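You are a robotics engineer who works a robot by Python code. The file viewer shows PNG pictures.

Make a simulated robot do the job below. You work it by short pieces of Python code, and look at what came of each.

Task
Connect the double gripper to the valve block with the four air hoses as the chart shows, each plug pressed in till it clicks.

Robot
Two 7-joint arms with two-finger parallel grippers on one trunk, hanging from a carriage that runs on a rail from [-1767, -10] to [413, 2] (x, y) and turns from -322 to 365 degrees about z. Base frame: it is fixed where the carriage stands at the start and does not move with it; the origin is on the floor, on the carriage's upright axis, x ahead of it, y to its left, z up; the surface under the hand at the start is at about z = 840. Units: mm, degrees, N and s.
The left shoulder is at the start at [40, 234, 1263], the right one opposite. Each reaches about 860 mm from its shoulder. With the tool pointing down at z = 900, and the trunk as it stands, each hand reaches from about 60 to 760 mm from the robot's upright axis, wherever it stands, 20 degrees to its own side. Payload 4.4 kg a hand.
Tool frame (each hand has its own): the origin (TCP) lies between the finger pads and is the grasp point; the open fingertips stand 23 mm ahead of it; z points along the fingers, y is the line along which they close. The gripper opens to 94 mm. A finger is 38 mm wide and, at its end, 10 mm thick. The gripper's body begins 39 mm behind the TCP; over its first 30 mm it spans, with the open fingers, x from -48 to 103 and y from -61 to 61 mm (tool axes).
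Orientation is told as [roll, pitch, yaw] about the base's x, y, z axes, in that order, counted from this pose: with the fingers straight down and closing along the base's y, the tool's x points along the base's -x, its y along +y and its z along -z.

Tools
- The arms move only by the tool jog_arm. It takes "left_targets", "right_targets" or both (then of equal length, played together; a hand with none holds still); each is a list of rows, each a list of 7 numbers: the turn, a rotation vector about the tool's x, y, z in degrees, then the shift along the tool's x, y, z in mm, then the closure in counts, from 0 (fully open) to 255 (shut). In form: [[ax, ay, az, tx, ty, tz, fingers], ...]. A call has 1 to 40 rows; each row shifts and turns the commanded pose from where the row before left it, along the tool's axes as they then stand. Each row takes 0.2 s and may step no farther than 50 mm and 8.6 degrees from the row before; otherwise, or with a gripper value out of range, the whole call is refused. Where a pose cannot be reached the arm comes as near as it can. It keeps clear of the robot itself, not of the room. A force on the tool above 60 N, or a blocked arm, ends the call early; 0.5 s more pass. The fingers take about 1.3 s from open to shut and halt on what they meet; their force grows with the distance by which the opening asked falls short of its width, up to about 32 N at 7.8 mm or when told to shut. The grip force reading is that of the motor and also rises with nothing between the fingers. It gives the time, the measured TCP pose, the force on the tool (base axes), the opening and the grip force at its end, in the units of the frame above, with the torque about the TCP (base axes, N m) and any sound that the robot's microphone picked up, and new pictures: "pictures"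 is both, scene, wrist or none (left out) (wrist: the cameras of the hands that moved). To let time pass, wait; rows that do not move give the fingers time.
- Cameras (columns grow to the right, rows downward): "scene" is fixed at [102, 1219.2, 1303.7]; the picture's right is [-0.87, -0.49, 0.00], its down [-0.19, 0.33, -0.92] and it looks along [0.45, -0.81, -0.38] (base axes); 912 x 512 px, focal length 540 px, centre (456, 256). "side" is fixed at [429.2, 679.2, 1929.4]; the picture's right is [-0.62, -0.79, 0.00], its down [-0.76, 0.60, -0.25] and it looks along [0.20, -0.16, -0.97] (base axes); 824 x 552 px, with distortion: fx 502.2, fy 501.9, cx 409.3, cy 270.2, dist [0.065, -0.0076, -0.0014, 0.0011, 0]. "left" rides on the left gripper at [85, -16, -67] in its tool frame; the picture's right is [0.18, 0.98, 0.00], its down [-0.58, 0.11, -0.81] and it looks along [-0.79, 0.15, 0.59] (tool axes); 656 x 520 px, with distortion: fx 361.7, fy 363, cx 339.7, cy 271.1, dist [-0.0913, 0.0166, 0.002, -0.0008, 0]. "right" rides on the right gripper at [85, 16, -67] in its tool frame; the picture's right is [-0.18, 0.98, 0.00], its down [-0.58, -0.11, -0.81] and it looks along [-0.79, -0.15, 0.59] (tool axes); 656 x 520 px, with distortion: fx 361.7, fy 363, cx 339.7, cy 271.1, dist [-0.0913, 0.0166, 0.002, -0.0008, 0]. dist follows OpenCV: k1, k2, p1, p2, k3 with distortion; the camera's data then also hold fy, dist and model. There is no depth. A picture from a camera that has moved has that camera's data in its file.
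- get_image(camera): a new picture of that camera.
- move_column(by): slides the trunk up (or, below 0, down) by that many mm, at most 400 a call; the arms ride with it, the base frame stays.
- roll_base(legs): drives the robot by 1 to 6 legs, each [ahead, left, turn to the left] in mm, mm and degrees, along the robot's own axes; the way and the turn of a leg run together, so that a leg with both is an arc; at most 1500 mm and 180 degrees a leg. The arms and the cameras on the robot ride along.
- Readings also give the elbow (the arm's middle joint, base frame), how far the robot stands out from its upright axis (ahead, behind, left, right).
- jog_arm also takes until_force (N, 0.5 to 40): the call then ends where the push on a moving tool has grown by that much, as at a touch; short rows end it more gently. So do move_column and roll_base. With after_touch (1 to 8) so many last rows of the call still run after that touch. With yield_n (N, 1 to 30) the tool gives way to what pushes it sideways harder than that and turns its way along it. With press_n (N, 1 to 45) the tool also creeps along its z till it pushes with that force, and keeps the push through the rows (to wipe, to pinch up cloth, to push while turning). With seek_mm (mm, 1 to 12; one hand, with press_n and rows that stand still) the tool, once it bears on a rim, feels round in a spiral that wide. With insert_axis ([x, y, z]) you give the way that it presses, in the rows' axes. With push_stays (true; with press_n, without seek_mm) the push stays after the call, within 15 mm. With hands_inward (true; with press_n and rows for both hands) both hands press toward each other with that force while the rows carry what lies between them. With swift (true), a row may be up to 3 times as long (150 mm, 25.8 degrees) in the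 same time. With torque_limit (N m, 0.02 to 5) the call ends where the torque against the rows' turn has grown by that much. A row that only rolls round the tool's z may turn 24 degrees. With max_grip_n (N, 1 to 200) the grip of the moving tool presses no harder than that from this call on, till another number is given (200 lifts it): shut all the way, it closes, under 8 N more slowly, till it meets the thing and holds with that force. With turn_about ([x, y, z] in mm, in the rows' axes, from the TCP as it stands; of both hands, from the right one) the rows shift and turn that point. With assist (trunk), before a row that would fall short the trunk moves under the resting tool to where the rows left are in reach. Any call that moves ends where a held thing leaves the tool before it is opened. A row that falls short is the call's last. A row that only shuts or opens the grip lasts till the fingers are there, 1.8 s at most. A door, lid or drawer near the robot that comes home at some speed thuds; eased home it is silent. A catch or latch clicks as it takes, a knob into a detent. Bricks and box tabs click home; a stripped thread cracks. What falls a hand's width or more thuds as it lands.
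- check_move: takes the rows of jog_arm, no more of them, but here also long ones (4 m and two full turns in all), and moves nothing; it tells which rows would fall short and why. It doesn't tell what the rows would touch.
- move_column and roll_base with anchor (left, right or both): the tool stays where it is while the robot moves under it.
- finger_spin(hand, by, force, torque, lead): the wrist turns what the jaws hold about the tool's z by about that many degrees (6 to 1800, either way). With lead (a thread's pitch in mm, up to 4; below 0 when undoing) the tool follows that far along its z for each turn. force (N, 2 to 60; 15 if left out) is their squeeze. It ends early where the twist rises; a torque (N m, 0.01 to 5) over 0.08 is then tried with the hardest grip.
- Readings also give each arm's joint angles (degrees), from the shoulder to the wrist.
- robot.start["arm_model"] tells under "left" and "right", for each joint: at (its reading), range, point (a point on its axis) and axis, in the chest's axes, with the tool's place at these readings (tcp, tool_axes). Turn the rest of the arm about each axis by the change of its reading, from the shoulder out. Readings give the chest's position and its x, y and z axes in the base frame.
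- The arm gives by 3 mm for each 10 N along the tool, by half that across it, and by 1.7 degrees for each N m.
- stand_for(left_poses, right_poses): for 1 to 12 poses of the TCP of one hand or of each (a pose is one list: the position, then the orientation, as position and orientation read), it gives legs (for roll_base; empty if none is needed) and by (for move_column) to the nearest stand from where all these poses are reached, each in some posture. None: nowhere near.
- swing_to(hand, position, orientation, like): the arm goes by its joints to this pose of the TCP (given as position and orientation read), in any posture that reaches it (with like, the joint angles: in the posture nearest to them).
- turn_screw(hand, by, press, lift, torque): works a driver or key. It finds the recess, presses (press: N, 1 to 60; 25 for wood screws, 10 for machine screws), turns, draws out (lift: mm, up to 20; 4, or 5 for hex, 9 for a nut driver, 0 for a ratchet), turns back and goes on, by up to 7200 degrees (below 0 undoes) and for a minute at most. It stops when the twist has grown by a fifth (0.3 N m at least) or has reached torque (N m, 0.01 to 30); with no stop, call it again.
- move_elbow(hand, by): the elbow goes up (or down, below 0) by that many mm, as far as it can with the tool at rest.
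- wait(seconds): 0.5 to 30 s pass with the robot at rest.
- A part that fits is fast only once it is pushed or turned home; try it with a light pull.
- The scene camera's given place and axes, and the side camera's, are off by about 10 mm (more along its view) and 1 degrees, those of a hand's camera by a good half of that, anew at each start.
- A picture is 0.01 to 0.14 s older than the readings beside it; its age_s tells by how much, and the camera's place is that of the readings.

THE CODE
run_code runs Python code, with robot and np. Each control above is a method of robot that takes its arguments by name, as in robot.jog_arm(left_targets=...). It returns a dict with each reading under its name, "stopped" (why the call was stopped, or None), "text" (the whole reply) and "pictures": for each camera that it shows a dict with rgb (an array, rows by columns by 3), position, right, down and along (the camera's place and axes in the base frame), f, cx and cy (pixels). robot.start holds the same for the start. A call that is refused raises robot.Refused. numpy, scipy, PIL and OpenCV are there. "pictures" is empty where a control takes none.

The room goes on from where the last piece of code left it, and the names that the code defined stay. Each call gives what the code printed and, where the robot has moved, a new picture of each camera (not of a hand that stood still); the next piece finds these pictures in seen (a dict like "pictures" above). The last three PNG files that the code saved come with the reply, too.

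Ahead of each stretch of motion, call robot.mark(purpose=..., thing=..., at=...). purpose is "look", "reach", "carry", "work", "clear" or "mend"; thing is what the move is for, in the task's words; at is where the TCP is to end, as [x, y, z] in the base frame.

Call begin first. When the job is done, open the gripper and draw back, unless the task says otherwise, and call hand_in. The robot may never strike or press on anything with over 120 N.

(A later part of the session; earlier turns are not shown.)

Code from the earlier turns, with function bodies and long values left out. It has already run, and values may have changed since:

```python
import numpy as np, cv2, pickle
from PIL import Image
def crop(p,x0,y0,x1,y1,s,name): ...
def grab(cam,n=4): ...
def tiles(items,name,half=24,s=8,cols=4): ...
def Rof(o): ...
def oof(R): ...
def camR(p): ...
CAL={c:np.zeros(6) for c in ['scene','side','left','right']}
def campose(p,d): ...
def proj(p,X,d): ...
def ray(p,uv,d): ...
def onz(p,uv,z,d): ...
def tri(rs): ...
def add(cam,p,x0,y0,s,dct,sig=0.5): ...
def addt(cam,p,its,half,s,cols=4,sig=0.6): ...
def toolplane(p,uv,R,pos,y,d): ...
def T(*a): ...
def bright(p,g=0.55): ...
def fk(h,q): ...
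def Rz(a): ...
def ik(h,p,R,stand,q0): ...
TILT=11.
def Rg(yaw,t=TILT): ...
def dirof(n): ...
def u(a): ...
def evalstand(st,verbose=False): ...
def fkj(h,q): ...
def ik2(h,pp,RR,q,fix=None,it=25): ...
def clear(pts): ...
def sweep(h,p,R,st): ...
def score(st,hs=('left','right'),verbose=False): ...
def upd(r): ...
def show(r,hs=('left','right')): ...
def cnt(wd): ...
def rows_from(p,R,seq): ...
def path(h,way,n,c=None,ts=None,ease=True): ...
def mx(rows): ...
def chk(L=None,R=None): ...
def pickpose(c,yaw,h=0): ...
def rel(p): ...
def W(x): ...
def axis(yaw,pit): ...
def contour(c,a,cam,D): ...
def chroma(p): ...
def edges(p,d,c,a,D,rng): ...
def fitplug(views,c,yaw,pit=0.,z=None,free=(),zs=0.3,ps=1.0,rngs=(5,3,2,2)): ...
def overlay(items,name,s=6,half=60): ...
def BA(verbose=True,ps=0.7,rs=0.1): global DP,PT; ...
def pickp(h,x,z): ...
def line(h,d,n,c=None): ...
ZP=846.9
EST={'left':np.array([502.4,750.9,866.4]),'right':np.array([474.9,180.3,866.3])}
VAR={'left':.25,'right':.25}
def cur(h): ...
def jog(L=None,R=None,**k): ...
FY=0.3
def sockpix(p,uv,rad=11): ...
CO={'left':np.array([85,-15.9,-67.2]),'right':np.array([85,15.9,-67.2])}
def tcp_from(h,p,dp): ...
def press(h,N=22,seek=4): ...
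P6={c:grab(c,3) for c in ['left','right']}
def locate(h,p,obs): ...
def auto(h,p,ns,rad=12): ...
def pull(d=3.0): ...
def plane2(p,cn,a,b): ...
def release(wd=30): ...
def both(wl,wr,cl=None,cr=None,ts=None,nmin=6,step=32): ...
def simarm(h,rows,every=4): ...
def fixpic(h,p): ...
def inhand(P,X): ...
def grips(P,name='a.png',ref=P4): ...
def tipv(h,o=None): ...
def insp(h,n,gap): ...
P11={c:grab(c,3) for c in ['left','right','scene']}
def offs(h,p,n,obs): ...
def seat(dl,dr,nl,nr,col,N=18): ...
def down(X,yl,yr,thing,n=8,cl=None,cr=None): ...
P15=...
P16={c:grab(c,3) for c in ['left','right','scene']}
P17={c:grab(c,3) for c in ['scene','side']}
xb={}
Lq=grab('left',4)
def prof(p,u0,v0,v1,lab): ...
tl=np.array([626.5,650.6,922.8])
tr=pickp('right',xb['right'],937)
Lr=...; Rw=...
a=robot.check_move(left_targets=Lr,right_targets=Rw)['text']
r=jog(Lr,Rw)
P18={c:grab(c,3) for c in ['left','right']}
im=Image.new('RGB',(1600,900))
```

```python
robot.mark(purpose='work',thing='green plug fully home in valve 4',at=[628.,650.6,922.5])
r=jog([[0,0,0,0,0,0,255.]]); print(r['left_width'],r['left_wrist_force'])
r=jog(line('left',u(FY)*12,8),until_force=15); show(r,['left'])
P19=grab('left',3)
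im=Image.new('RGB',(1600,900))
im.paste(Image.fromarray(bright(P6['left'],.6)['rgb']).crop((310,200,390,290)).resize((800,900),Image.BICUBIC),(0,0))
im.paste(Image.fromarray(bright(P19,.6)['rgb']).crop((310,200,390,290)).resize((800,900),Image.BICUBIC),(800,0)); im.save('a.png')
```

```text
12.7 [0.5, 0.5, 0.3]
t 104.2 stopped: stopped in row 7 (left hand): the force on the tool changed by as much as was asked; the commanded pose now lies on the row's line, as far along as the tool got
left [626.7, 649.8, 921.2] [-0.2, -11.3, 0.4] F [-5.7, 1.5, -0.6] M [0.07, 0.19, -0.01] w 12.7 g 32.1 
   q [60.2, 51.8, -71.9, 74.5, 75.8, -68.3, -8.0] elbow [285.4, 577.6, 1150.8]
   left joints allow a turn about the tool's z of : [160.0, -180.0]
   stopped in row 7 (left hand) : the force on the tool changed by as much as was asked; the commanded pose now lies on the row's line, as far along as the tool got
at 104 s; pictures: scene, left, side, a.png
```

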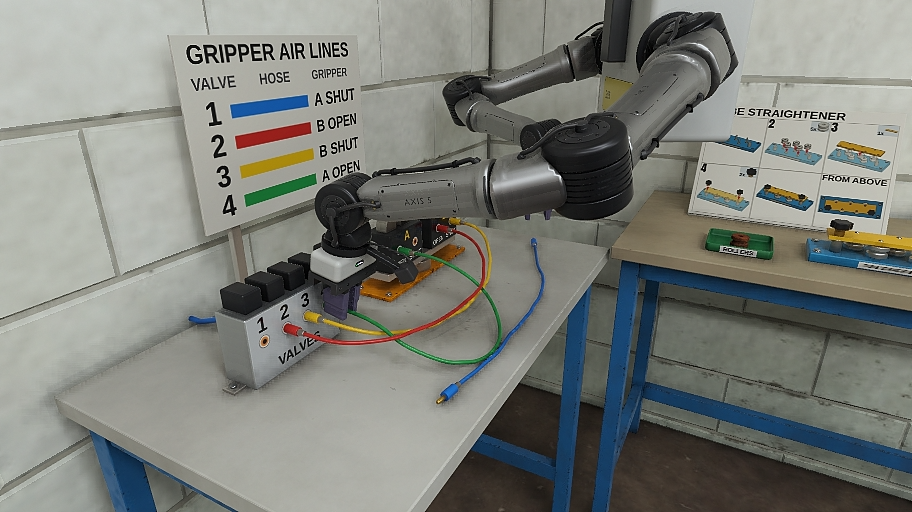

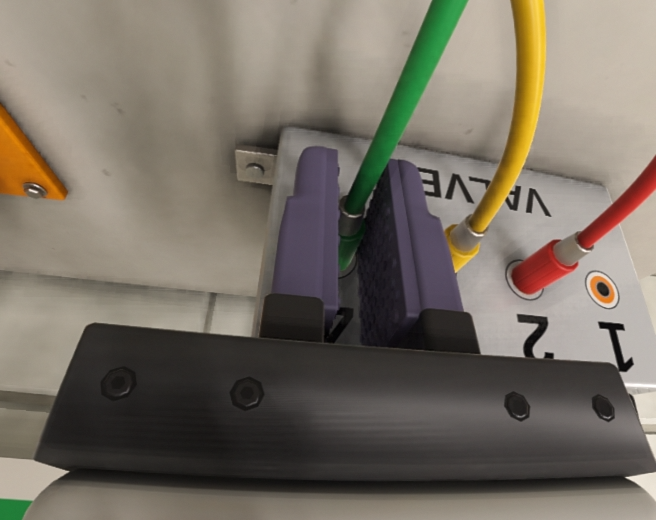

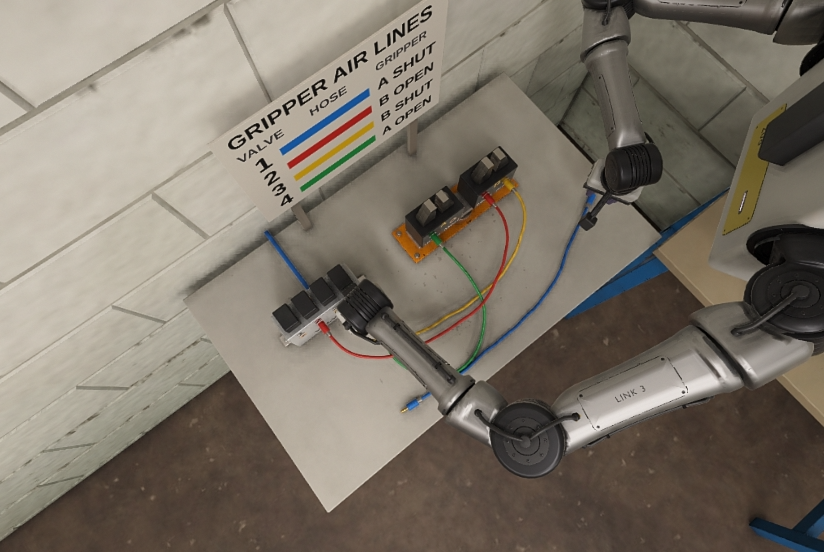

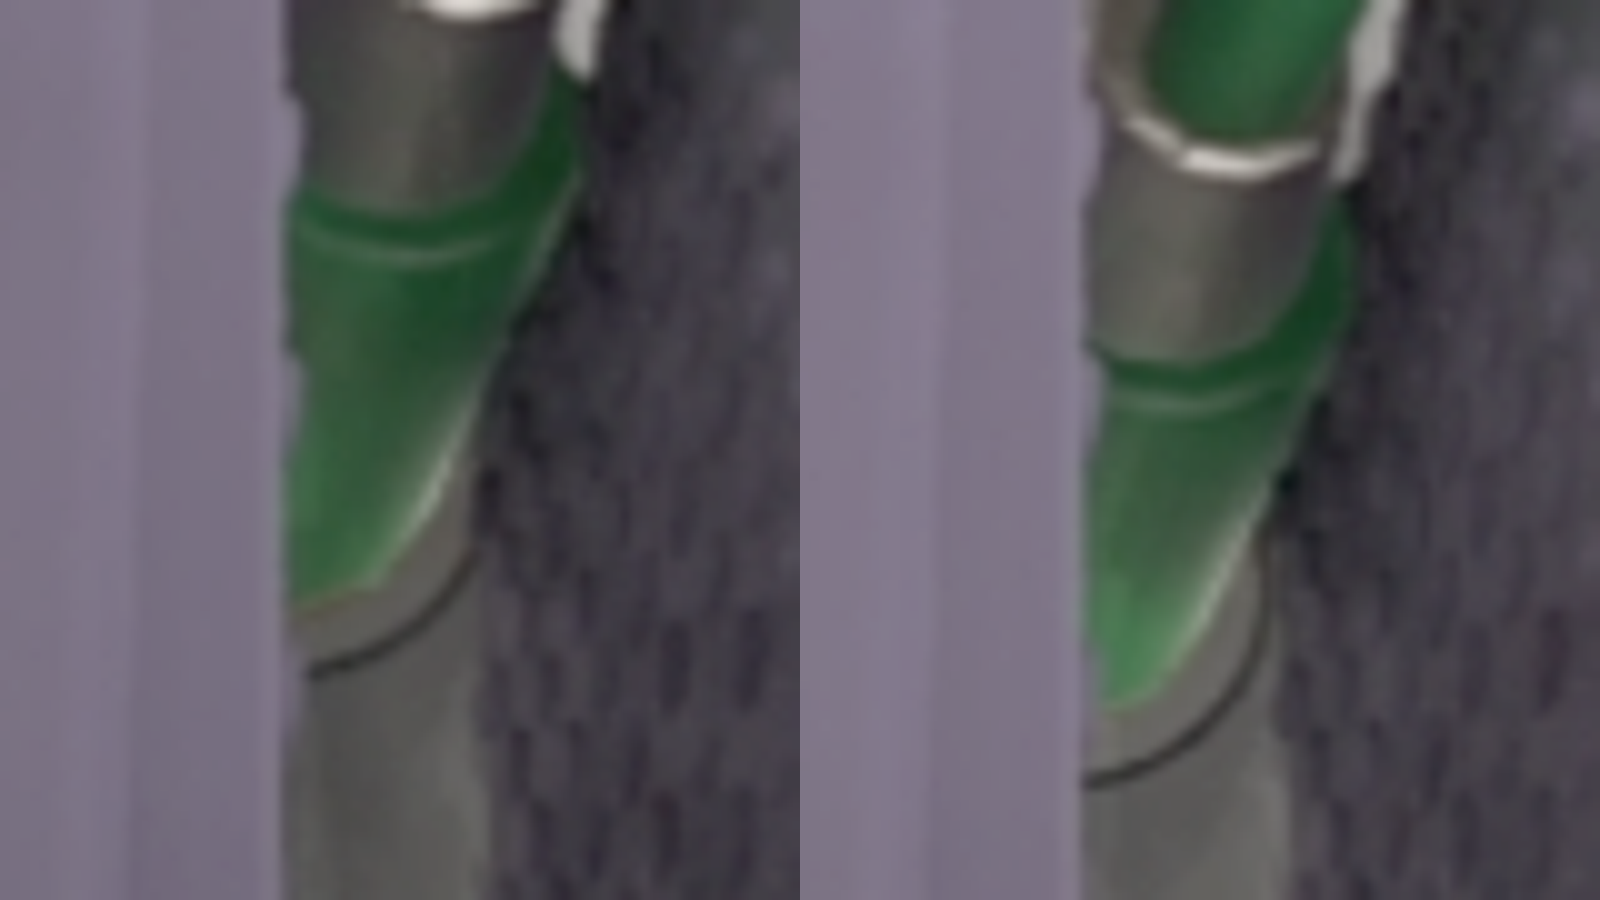

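```python
robot.mark(purpose='clear',thing='green plug in valve 4',at=[612.,651.,965.])
r=jog(line('left',-u(FY)*3,1)+[[0,0,0,0,0,0,cnt(28)]]); show(r,['left'])
P20=grab('left',4)
im=Image.new('RGB',(1600,900))
im.paste(Image.fromarray(bright(P18['left'],.7)['rgb']).crop((290,190,380,291)).resize((800,900),Image.BICUBIC),(0,0))
im.paste(Image.fromarray(bright(P20,.7)['rgb']).crop((290,190,380,291)).resize((800,900),Image.BICUBIC),(800,0)); im.save('a.png')
prof(P18['left'],333,268,283,'before'); prof(P20,333,268,283,'after')
```

```text
t 105.1 stopped: None
left [626.8, 649.8, 922.1] [-0.3, -12.0, 0.5] F [-0.8, 0.1, 0.7] M [-0.01, 0.0, 0.02] w 27.4 g 0.2 
   q [59.8, 52.1, -71.7, 75.0, 76.0, -67.7, -7.9] elbow [282.8, 575.9, 1147.7]
   left joints allow a turn about the tool's z of : [160.0, -180.0]
before
   268 [23. 56. 29.]
   269 [23. 54. 28.]
   270 [29. 52. 29.]
   271 [57. 65. 44.]
   272 [50. 42. 24.]
   273 [50. 36. 23.]
   274 [64. 56. 48.]
   275 [60. 58. 52.]
   276 [60. 60. 54.]
   277 [61. 62. 57.]
   278 [54. 55. 50.]
   279 [25. 26. 22.]
   280 [36. 39. 34.]
   281 [55. 57. 52.]
   282 [55. 58. 53.]
after
   268 [21. 45. 23.]
   269 [32. 46. 28.]
   270 [47. 50. 36.]
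   271 [57. 55. 47.]
   272 [58. 57. 51.]
   273 [58. 58. 53.]
   274 [60. 61. 56.]
   275 [56. 57. 53.]
   276 [22. 24. 20.]
   277 [25. 28. 24.]
   278 [49. 52. 48.]
   279 [50. 53. 48.]
   280 [51. 53. 49.]
   281 [52. 54. 50.]
   282 [53. 55. 50.]
at 105 s; pictures: scene, left, side, a.png
```

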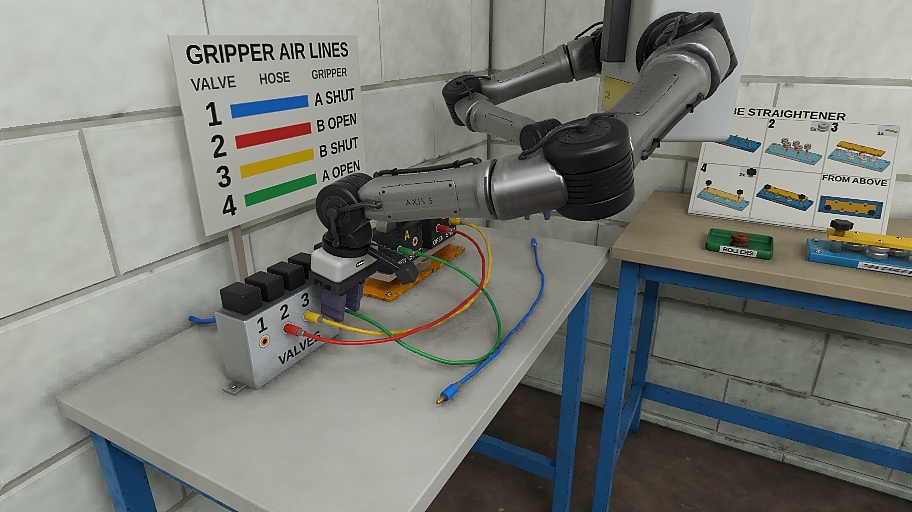

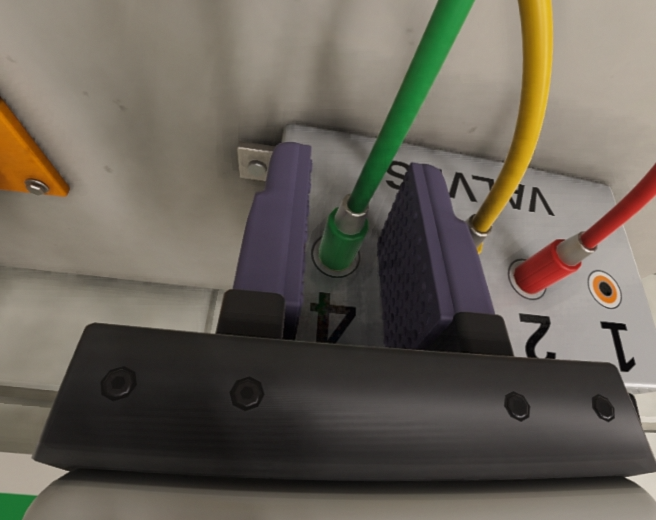

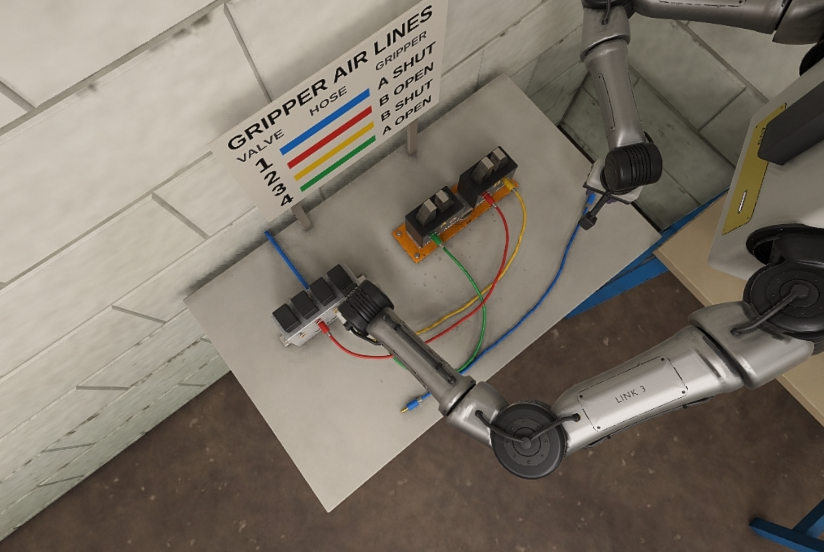

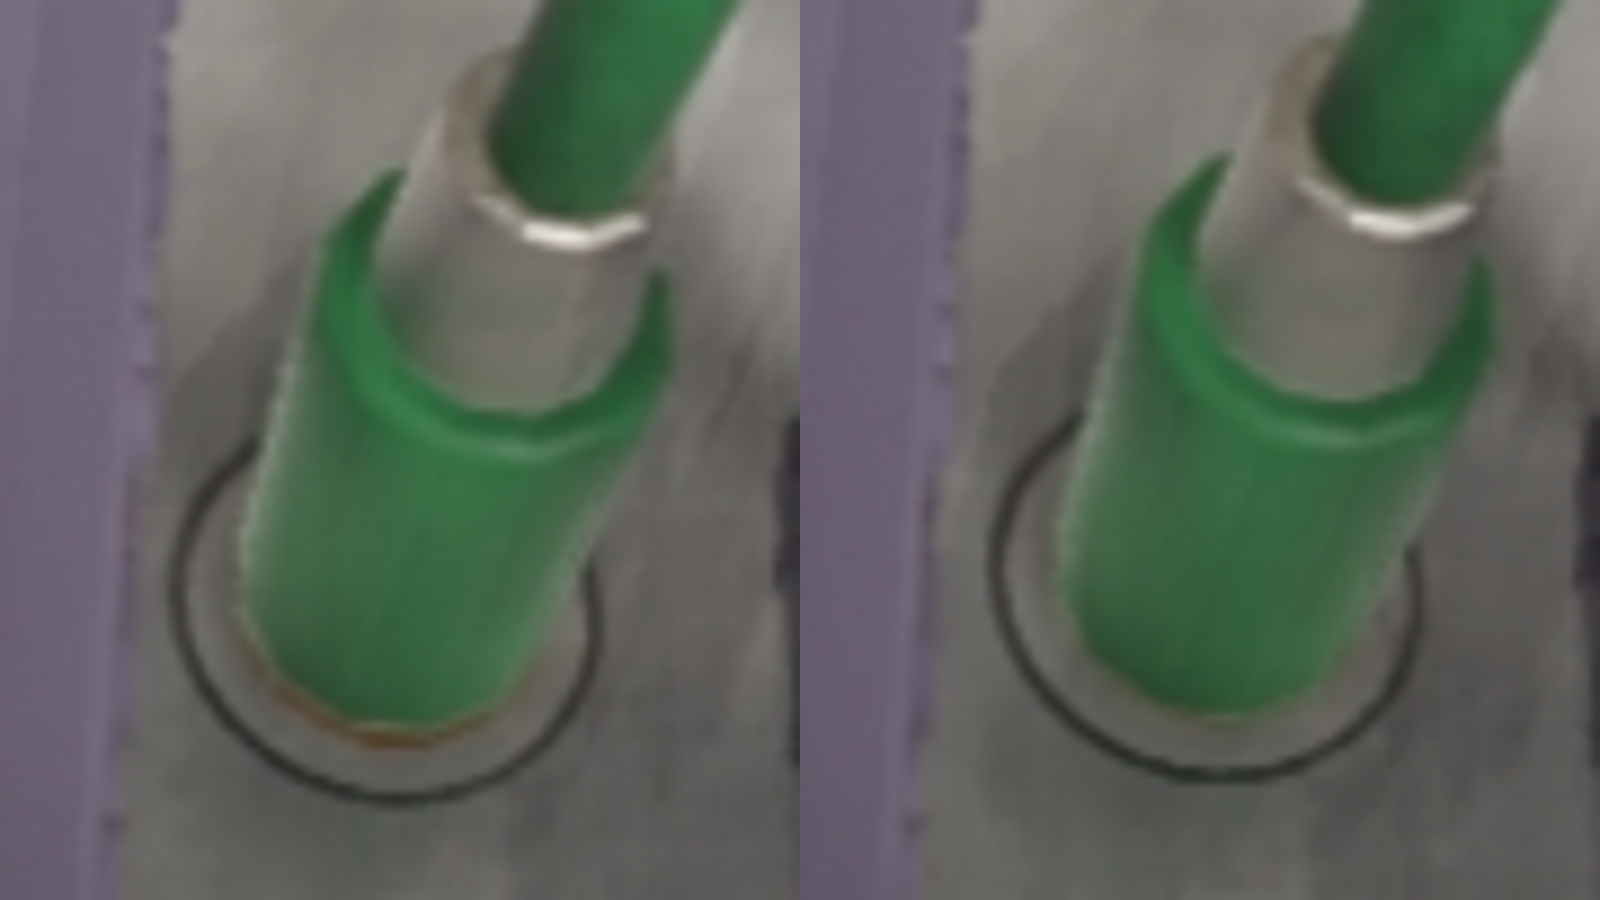

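```python
tl=pickp('left',xb['left'],937)
Lr,_=both([([610,651,965],[0,-TILT,5]),([510,660,975],[0,-TILT,44]),(tl,[0,-TILT,xb['left'][3]])],None,cnt(34),ts=[0,.22,.6,1])
robot.mark(purpose='reach',thing='blue hose, valve-side plug',at=[float(x) for x in tl])
r=jog(Lr); show(r)
P21={c:grab(c,3) for c in ['left','right']}
for h in EST:
    t=P21[h]['position']-cur(h)[1]@CO[h]; print(h,EST[h],t); EST[h]=(EST[h]*2+t)/3; VAR[h]=.3
its=[]
for h in EST:
    p=fixpic(h,P21[h]); x0=xb[h].copy()
    if h=='right': x0[:3]=onz(p,(343,96),ZP,CAL[h])
    xb[h],D,e,m=fitplug([(h,p)],x0[:3],x0[3],z=ZP,ps=1.5,rngs=(8,4,2,2)); print(h,xb[h],e,m); its.append((h,p,xb[h],D))
overlay(its,'a.png')
```

```text
t 109.4 stopped: None
left [415.3, 668.3, 937.2] [-0.1, -11.5, 82.4] F [-0.1, 0.2, 0.3] M [0.0, 0.0, 0.02] w 33.8 g 0.1 
   q [46.0, 80.1, -68.4, 103.8, 65.3, -68.5, 81.9] elbow [108.4, 580.5, 1213.1]
right [517.0, 102.7, 937.5] [-0.1, -10.9, -62.5] F [0.9, -0.7, 0.1] M [0.01, 0.03, 0.03] w 33.8 g 0.2 
   q [72.5, 10.2, -109.7, 129.1, -111.5, 93.0, 35.0] elbow [776.4, -42.1, 1145.3]
   left joints allow a turn about the tool's z of : [250.0, -90.0]
left [414.88 668.15 937.13] [414.84 667.63 937.67]
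right [517.85 102.15 937.62] [517.6  102.8  938.21]
left [416.94 685.35 846.86  83.84   0.45] 0.14683106333779375 41
right [525.7   89.2  846.85 -64.55   1.06] 0.15754206952523928 41
at 109 s; pictures: scene, left, side, a.png
```

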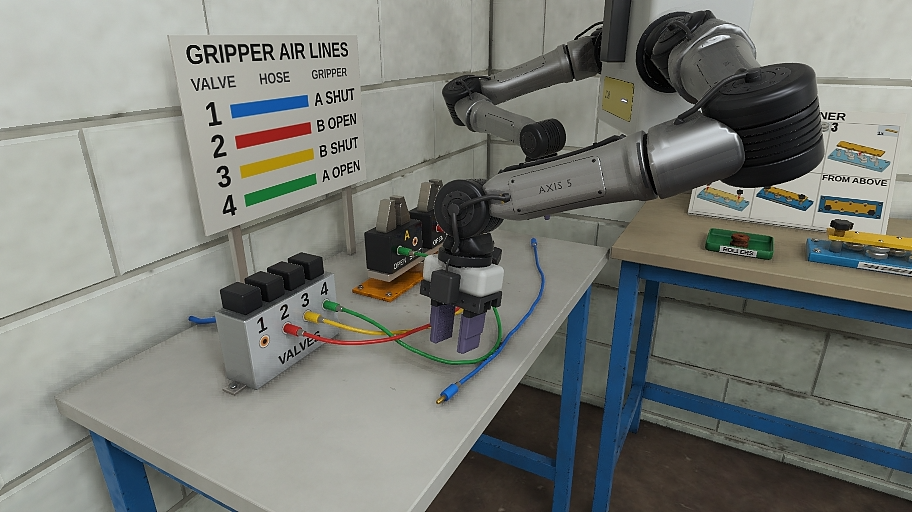

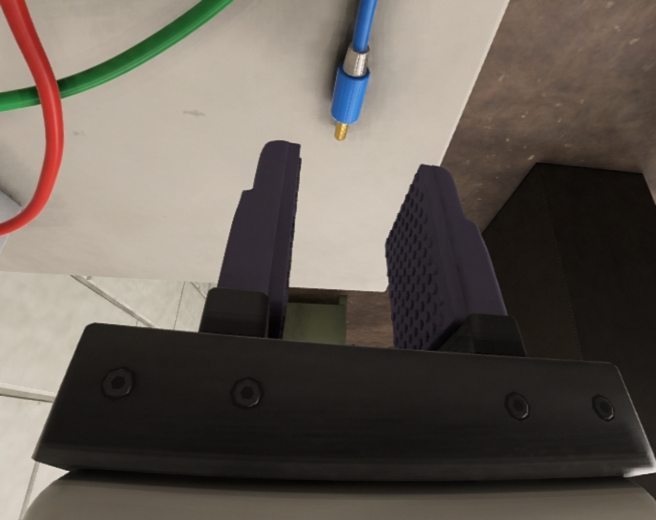

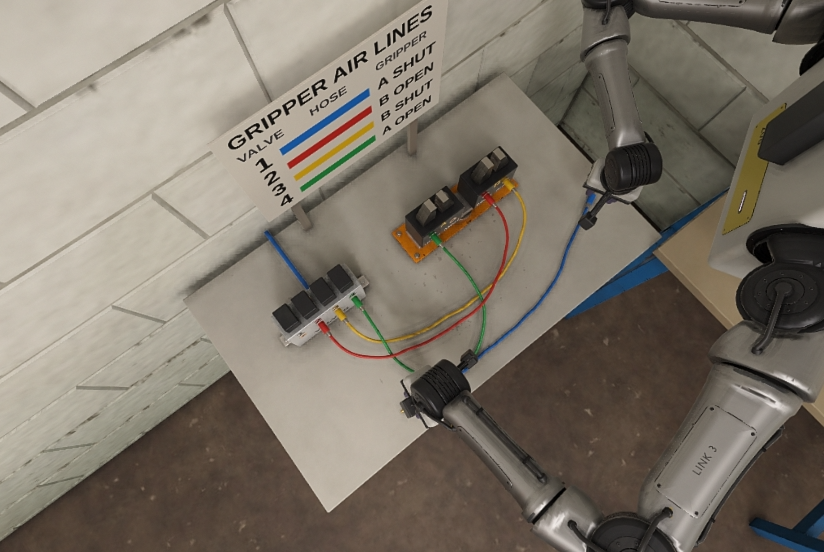

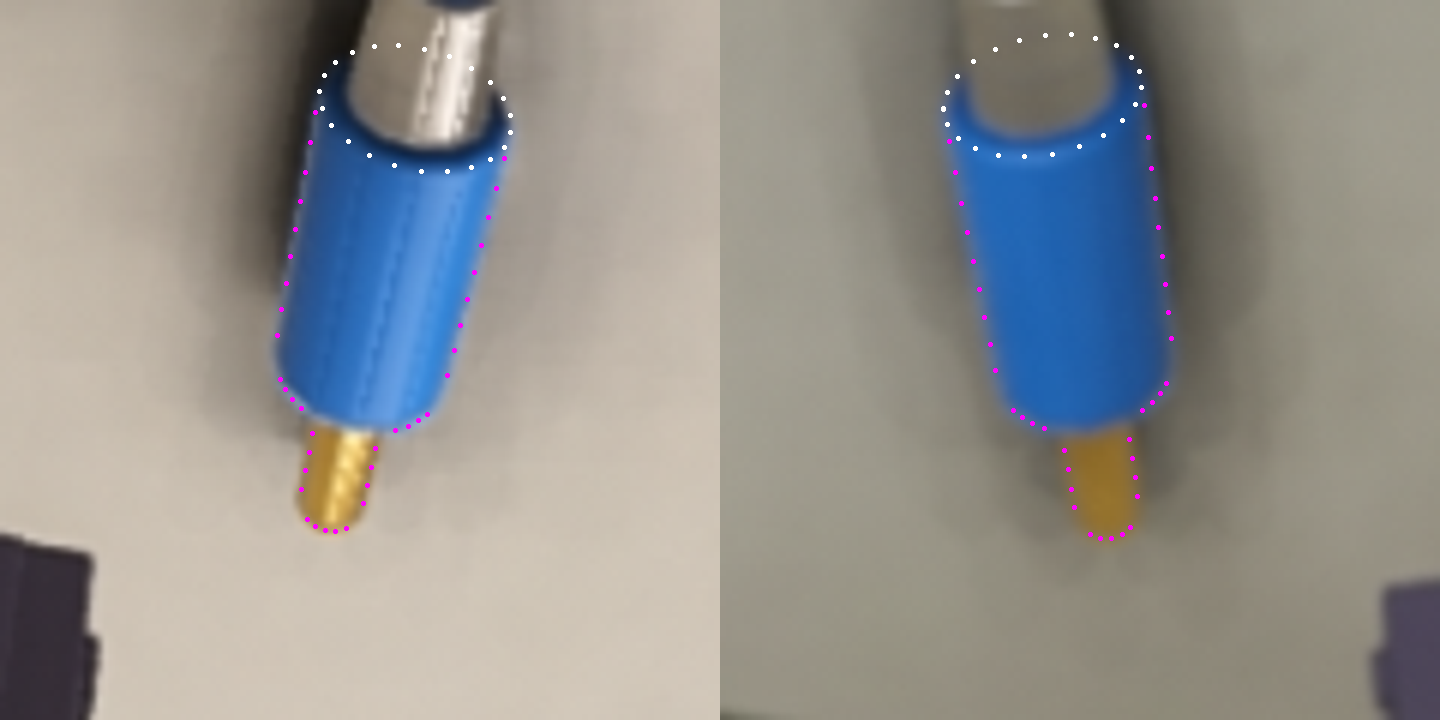

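```python
r=down(xb,xb['left'][3],xb['right'][3],'blue hose plugs',9)
P22={c:grab(c,2) for c in ['left','right']}
inhand(P22,xb)
if not r['stopped'] and max(r['left_position'][2],r['right_position'][2])<867.3 and max(r['left_wrist_force'][2],r['right_wrist_force'][2])<8:
    z=[[0,0,0,0,0,0,255.]]; r=jog(z,z); show(r)
    P23={c:grab(c,3) for c in ['left','right']}; grips(P23,'a.png',ref=P15)
```

```text
t 111.6 stopped: None
left [415.7, 666.8, 866.4] [0.1, -10.9, 83.7] F [-0.8, 0.4, 1.4] M [-0.02, 0.05, -0.02] w 33.9 g 0.1 
   q [42.9, 74.6, -73.3, 96.4, 61.7, -61.3, 84.0] elbow [131.0, 579.2, 1182.0]
right [520.6, 102.2, 866.8] [-0.2, -11.1, -64.4] F [-0.2, -0.7, 1.8] M [-0.01, -0.03, -0.03] w 33.8 g 0.2 
   q [66.2, 10.5, -115.8, 121.1, -120.1, 88.0, 32.7] elbow [765.5, -56.0, 1105.9]
   left joints allow a turn about the tool's z of : [260.0, -90.0]
   right joints allow a turn about the tool's z of : [160.0, -220.0]
left [416.81 684.38 846.54  84.04   0.05] 0.3033116890466435 37 rel [ 17.55   0.39 -19.51]
right [526.2   89.97 847.06 -64.37  -0.23] 0.394163845587658 34 rel [ 14.07   0.34 -19.16]
t 112.3 stopped: None
left [416.0, 666.8, 866.4] [0.1, -10.9, 83.7] F [-0.1, -0.4, -0.1] M [0.01, -0.02, -0.05] w 12.7 g 32.2 
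   q [42.9, 74.6, -73.3, 96.4, 61.7, -61.3, 84.0] elbow [131.0, 579.2, 1182.0]
right [520.8, 102.5, 866.8] [-0.1, -11.0, -64.5] F [-0.6, -1.2, 4.4] M [0.05, 0.04, -0.01] w 12.5 g 31.8 
   q [66.2, 10.5, -115.8, 121.1, -120.2, 88.0, 32.7] elbow [765.5, -56.0, 1105.9]
   left_mean force : [0.05, 0.16, 0.51]
   right_mean force : [0.64, -0.4, 3.02]
   left joints allow a turn about the tool's z of : [260.0, -90.0]
   right joints allow a turn about the tool's z of : [160.0, -220.0]
at 112 s; pictures: scene, right, left, side, a.png
```

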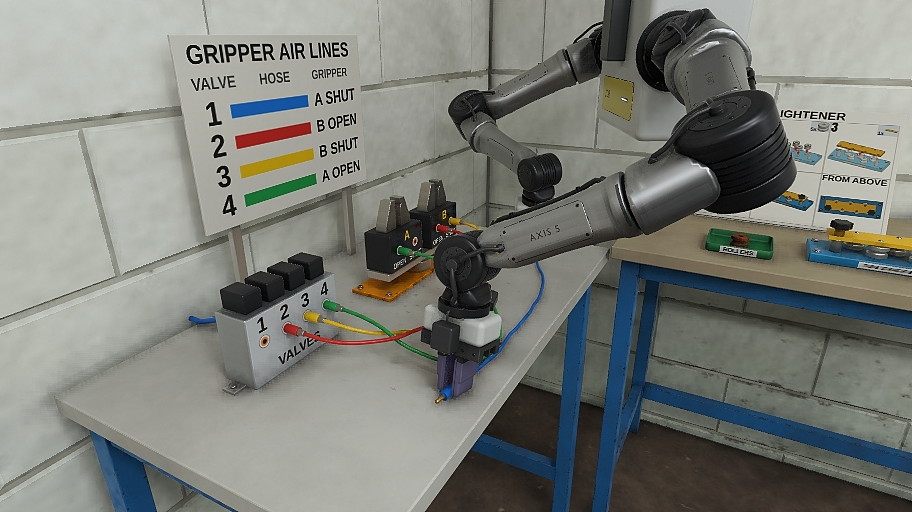

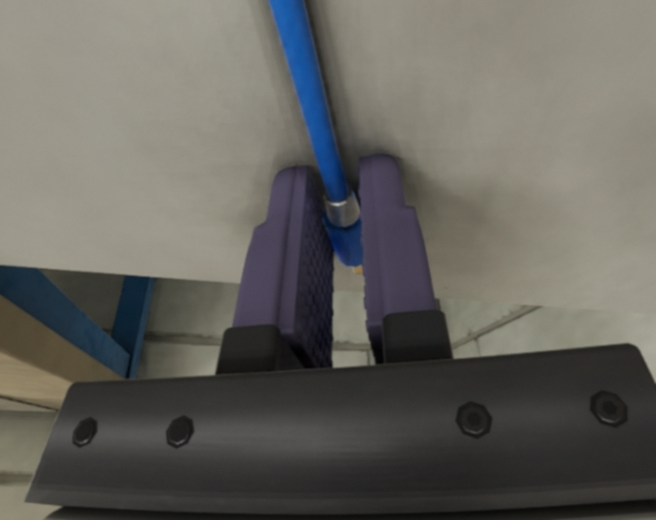

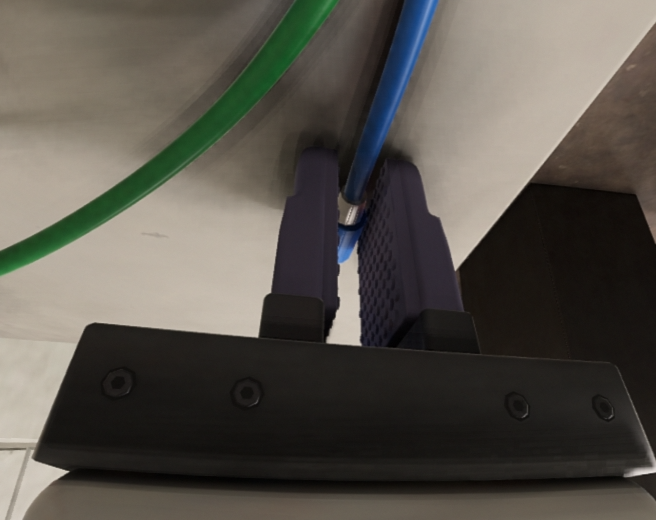

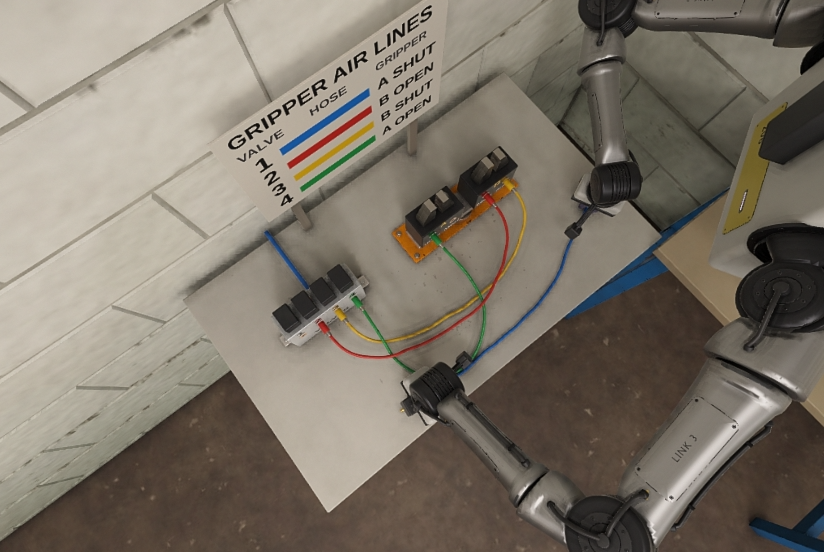

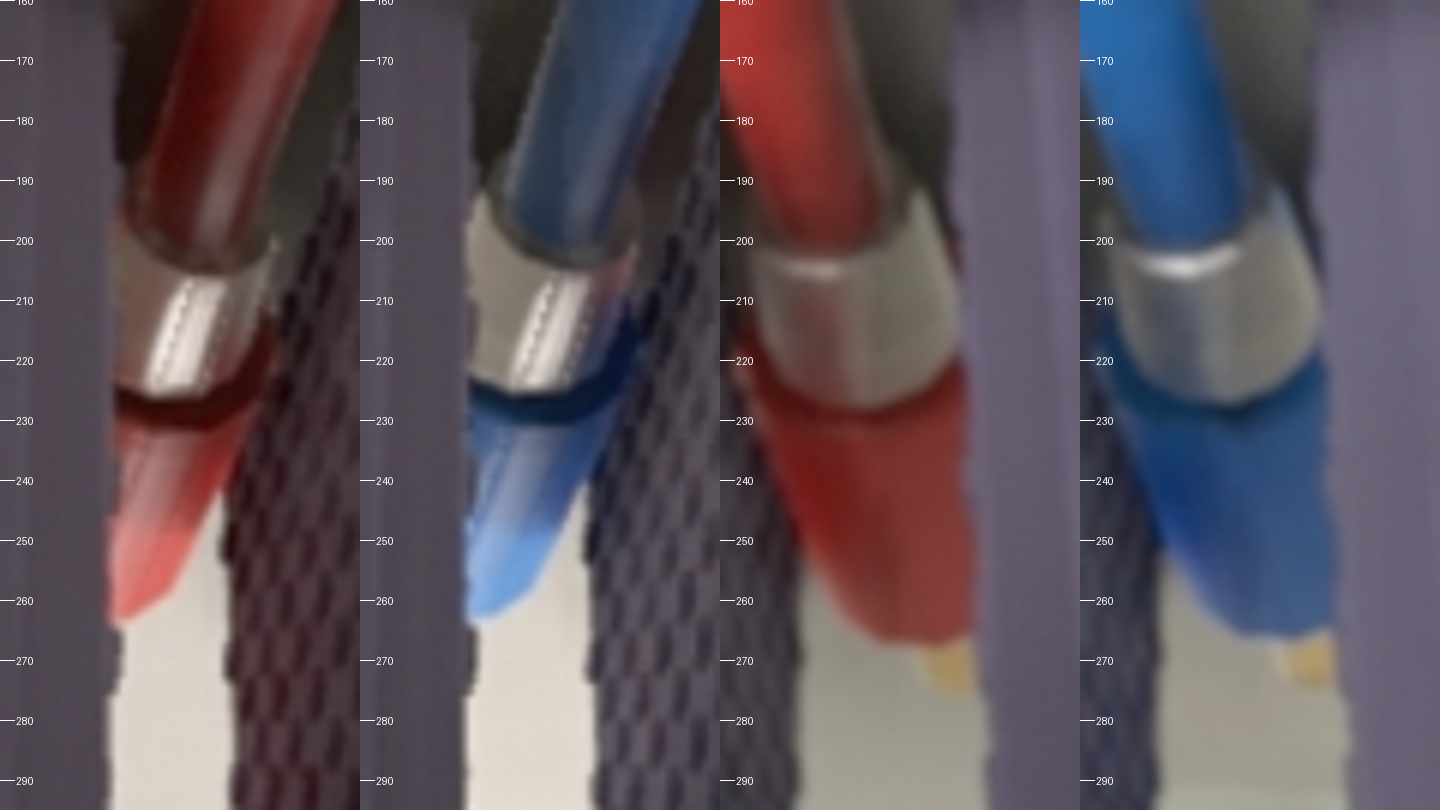

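```python
HOLD={'left':np.array([19.2,0,-20.0]),'right':np.array([15.2,0,-19.3])}
PIT=-12.6; oI=[0,PIT,FY]
tl,tr=insp('left','V1',11)+[0,0,.7],insp('right','AS',11)+[0,0,1.2]; print(tl,tr)
Lr,Rw=both([([417,668,945],[0,-TILT,77]),([505,735,1008],[0,-TILT,37]),([588,774,968],[0,PIT,5]),(tl,oI)],[([519,125,945],[0,-TILT,-60]),([545,285,1022],[0,-TILT,-30]),([594,383,988],[0,PIT,-4]),(tr,oI)],ts=[0,.22,.52,.8,1],step=32)
print(len(Lr)); simarm('right',Rw,6)
a=robot.check_move(left_targets=Lr,right_targets=Rw)['text']; print(a); assert 'every row' in a
robot.mark(purpose='carry',thing='blue hose to valve 1 and A SHUT',at=[float(x) for x in tl])
r=jog(Lr,Rw); show(r); print(EST)
P24={c:grab(c,3) for c in ['left','right','scene']}
grips(P24,ref=P16)
```

```text
[602.17 776.49 924.12] [607.64 387.81 942.93]
29
5 [  71.    9. -111.  125. -113.   92.   33.] elbow [ 772.  -38. 1139.] clear 93
11 [  81.   -0. -101.  114. -101.   95.   10.] elbow [ 757.   23. 1202.] clear 108
17 [  84.  -12. -101.   87. -102.   90.  -35.] elbow [ 712.   83. 1228.] clear 131
23 [  82.  -15. -104.   73. -105.   83.  -57.] elbow [ 693.   96. 1210.] clear 97
28 [  79.  -16. -106.   70. -107.   80.  -60.] elbow [ 689.   96. 1194.] clear 72
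every row is in reach
t 118.6 stopped: None
left [601.0, 777.2, 924.7] [-0.3, -12.6, 0.8] F [0.5, -0.3, -0.7] M [-0.01, -0.01, 0.0] w 12.7 g 32.0 
   q [62.9, 46.2, -64.8, 43.1, 81.6, -69.8, -36.4] elbow [322.9, 568.5, 1147.0]
right [605.4, 388.6, 944.2] [0.1, -12.6, 0.4] F [0.1, 0.9, -0.5] M [0.0, -0.02, 0.0] w 12.5 g 31.9 
   q [79.8, -15.3, -106.0, 71.4, -106.7, 80.5, -59.8] elbow [686.8, 96.3, 1190.5]
   left joints allow a turn about the tool's z of : [130.0, -210.0]
   right joints allow a turn about the tool's z of : [260.0, -110.0]
{'left': array([601.32, 777.01, 924.54]), 'right': array([605.88, 388.43, 943.93])}
at 119 s; pictures: scene, right, left, side, a.png
```

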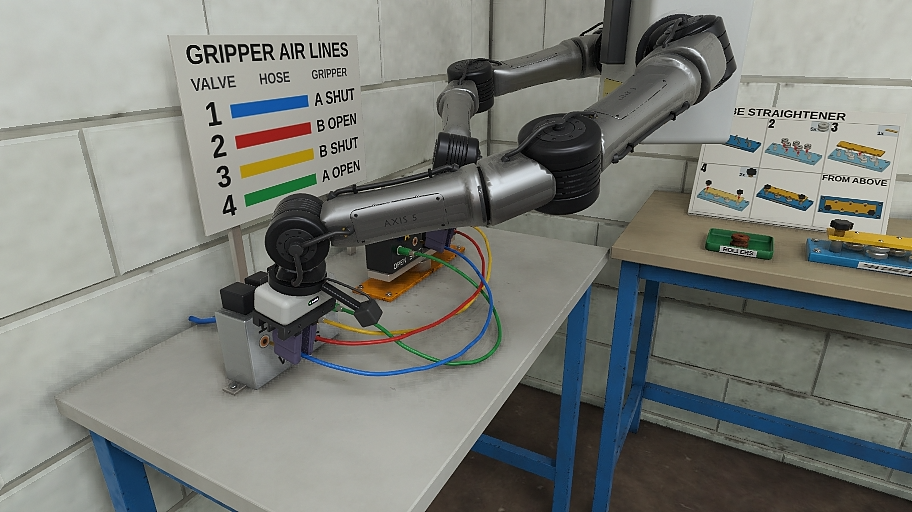

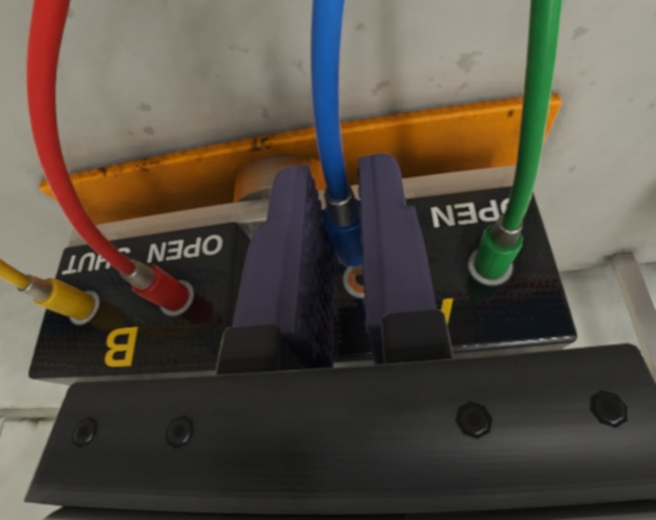

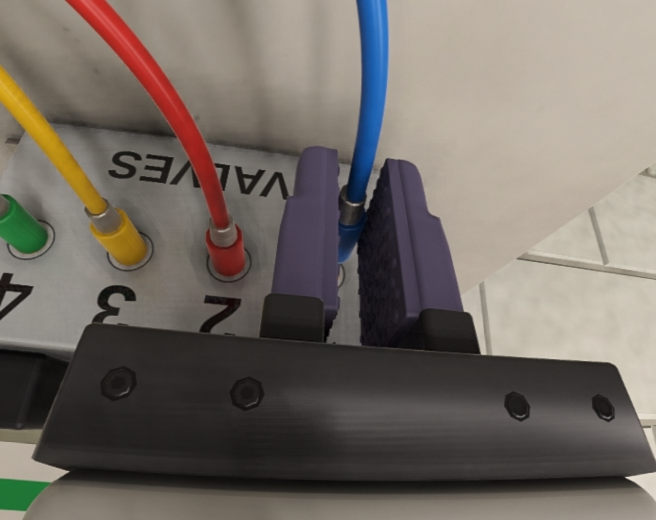

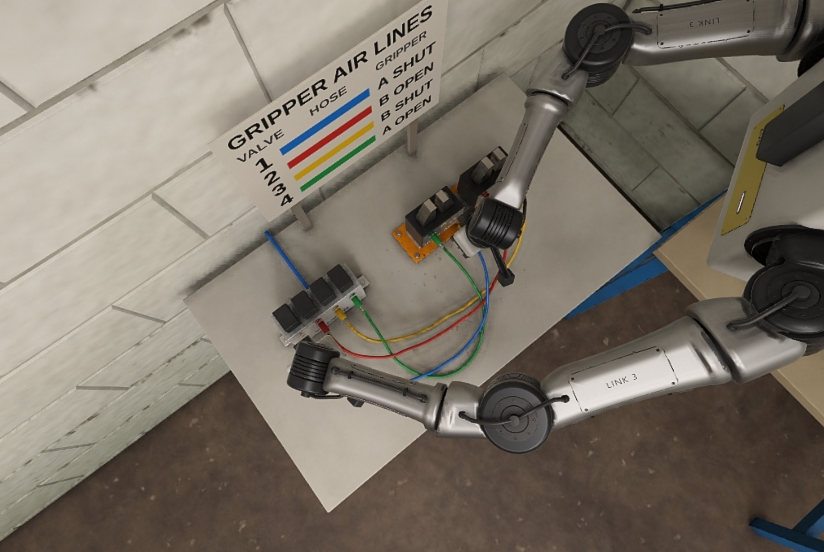

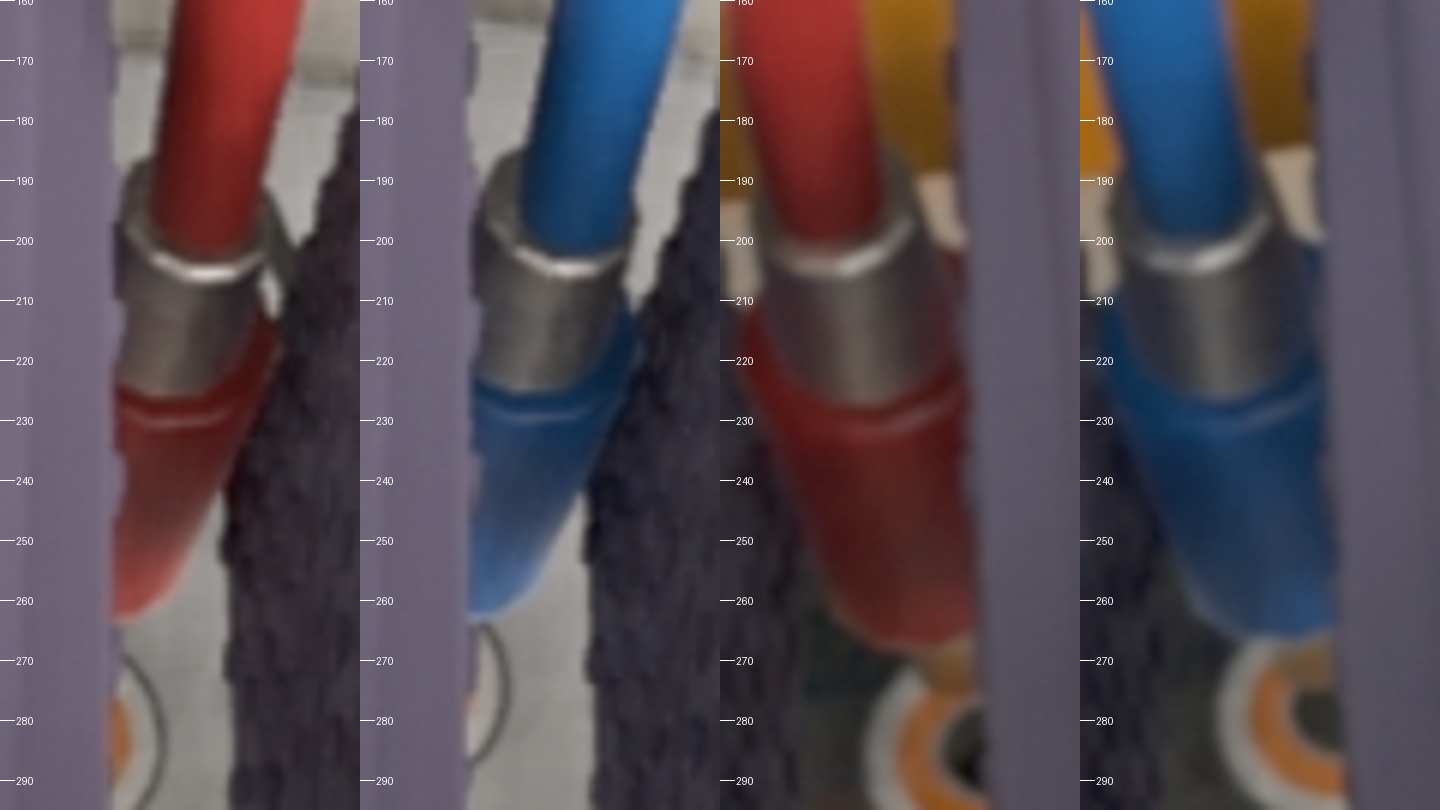

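```python
o={'V1':((324.7,274),1.0),'V2':((229.3,263.7),1.2),'V3':((130,251),1.5)}; dl=offs('left',P24['left'],'V1',o)
o={'AS':((362.4,279),0.8),'AO':((491,267),1.2),'BO':((176.5,298),1.5)}; dr=offs('right',P24['right'],'AS',o)
assert np.abs(dl[1:]).max()<3 and np.abs(dr[1:]).max()<3 and 7<dl[0]<15 and 7<dr[0]<15
ok=seat(dl,dr,('V1','valve 1'),('AS','A SHUT'),'blue'); print(ok)
```

```text
left TCP [601.36 776.7  924.79] res 0.5 socket-tip [11.81 -0.42 -1.36]
right TCP [606.54 387.68 942.84] res 0.9 socket-tip [12.1   0.07 -1.1 ]
t 123.5 stopped: stopped in row 3 (left hand): it sank and bears again, or is held from two sides; the commanded pose is now the measured one
left [627.8, 776.3, 925.4] [-1.0, -9.7, 0.4] F [-6.1, -2.5, 0.1] M [-0.08, 0.15, -0.04] w 12.7 g 32.0 
   q [67.8, 36.8, -65.2, 26.8, 79.7, -72.6, -42.9] elbow [386.5, 544.8, 1155.7]
   left_mean force : [-7.88, -0.65, 1.91]
   right_mean force : [0.06, 0.08, -0.12]
   left joints allow a turn about the tool's z of : [130.0, -210.0]
   the left tool went since the first touch : [16.3, 0.4, 3.1]
   heard : snap
   stopped in row 3 (left hand) : it sank and bears again, or is held from two sides; the commanded pose is now the measured one
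 wanted [629.17 776.63 923.42]
t 127.2 stopped: stopped in row 3 (right hand): it sank and bears again, or is held from two sides; the commanded pose is now the measured one
left [627.8, 776.2, 925.3] [-0.9, -9.8, 0.4] F [-5.5, -1.1, -0.5] M [-0.02, 0.11, 0.04] w 12.7 g 31.5 
   q [67.7, 37.0, -65.2, 27.3, 79.7, -72.5, -42.6] elbow [382.8, 549.2, 1156.1]
right [634.8, 388.4, 944.5] [0.2, -10.2, 0.3] F [-2.5, -0.8, -1.8] M [-0.03, 0.01, -0.03] w 12.5 g 31.8 
   q [79.8, -13.0, -104.8, 68.8, -104.8, 78.9, -65.1] elbow [701.7, 86.8, 1191.1]
   left_mean force : [-3.19, -0.1, -0.37]
   right_mean force : [-6.67, -0.23, 1.58]
   right joints allow a turn about the tool's z of : [260.0, -100.0]
   the right tool went since the first touch : [14.8, 0.2, 2.0]
   heard : snap
   stopped in row 3 (right hand) : it sank and bears again, or is held from two sides; the commanded pose is now the measured one
 wanted [634.64 387.95 941.73]
True
at 127 s; pictures: scene, right, left, side
```

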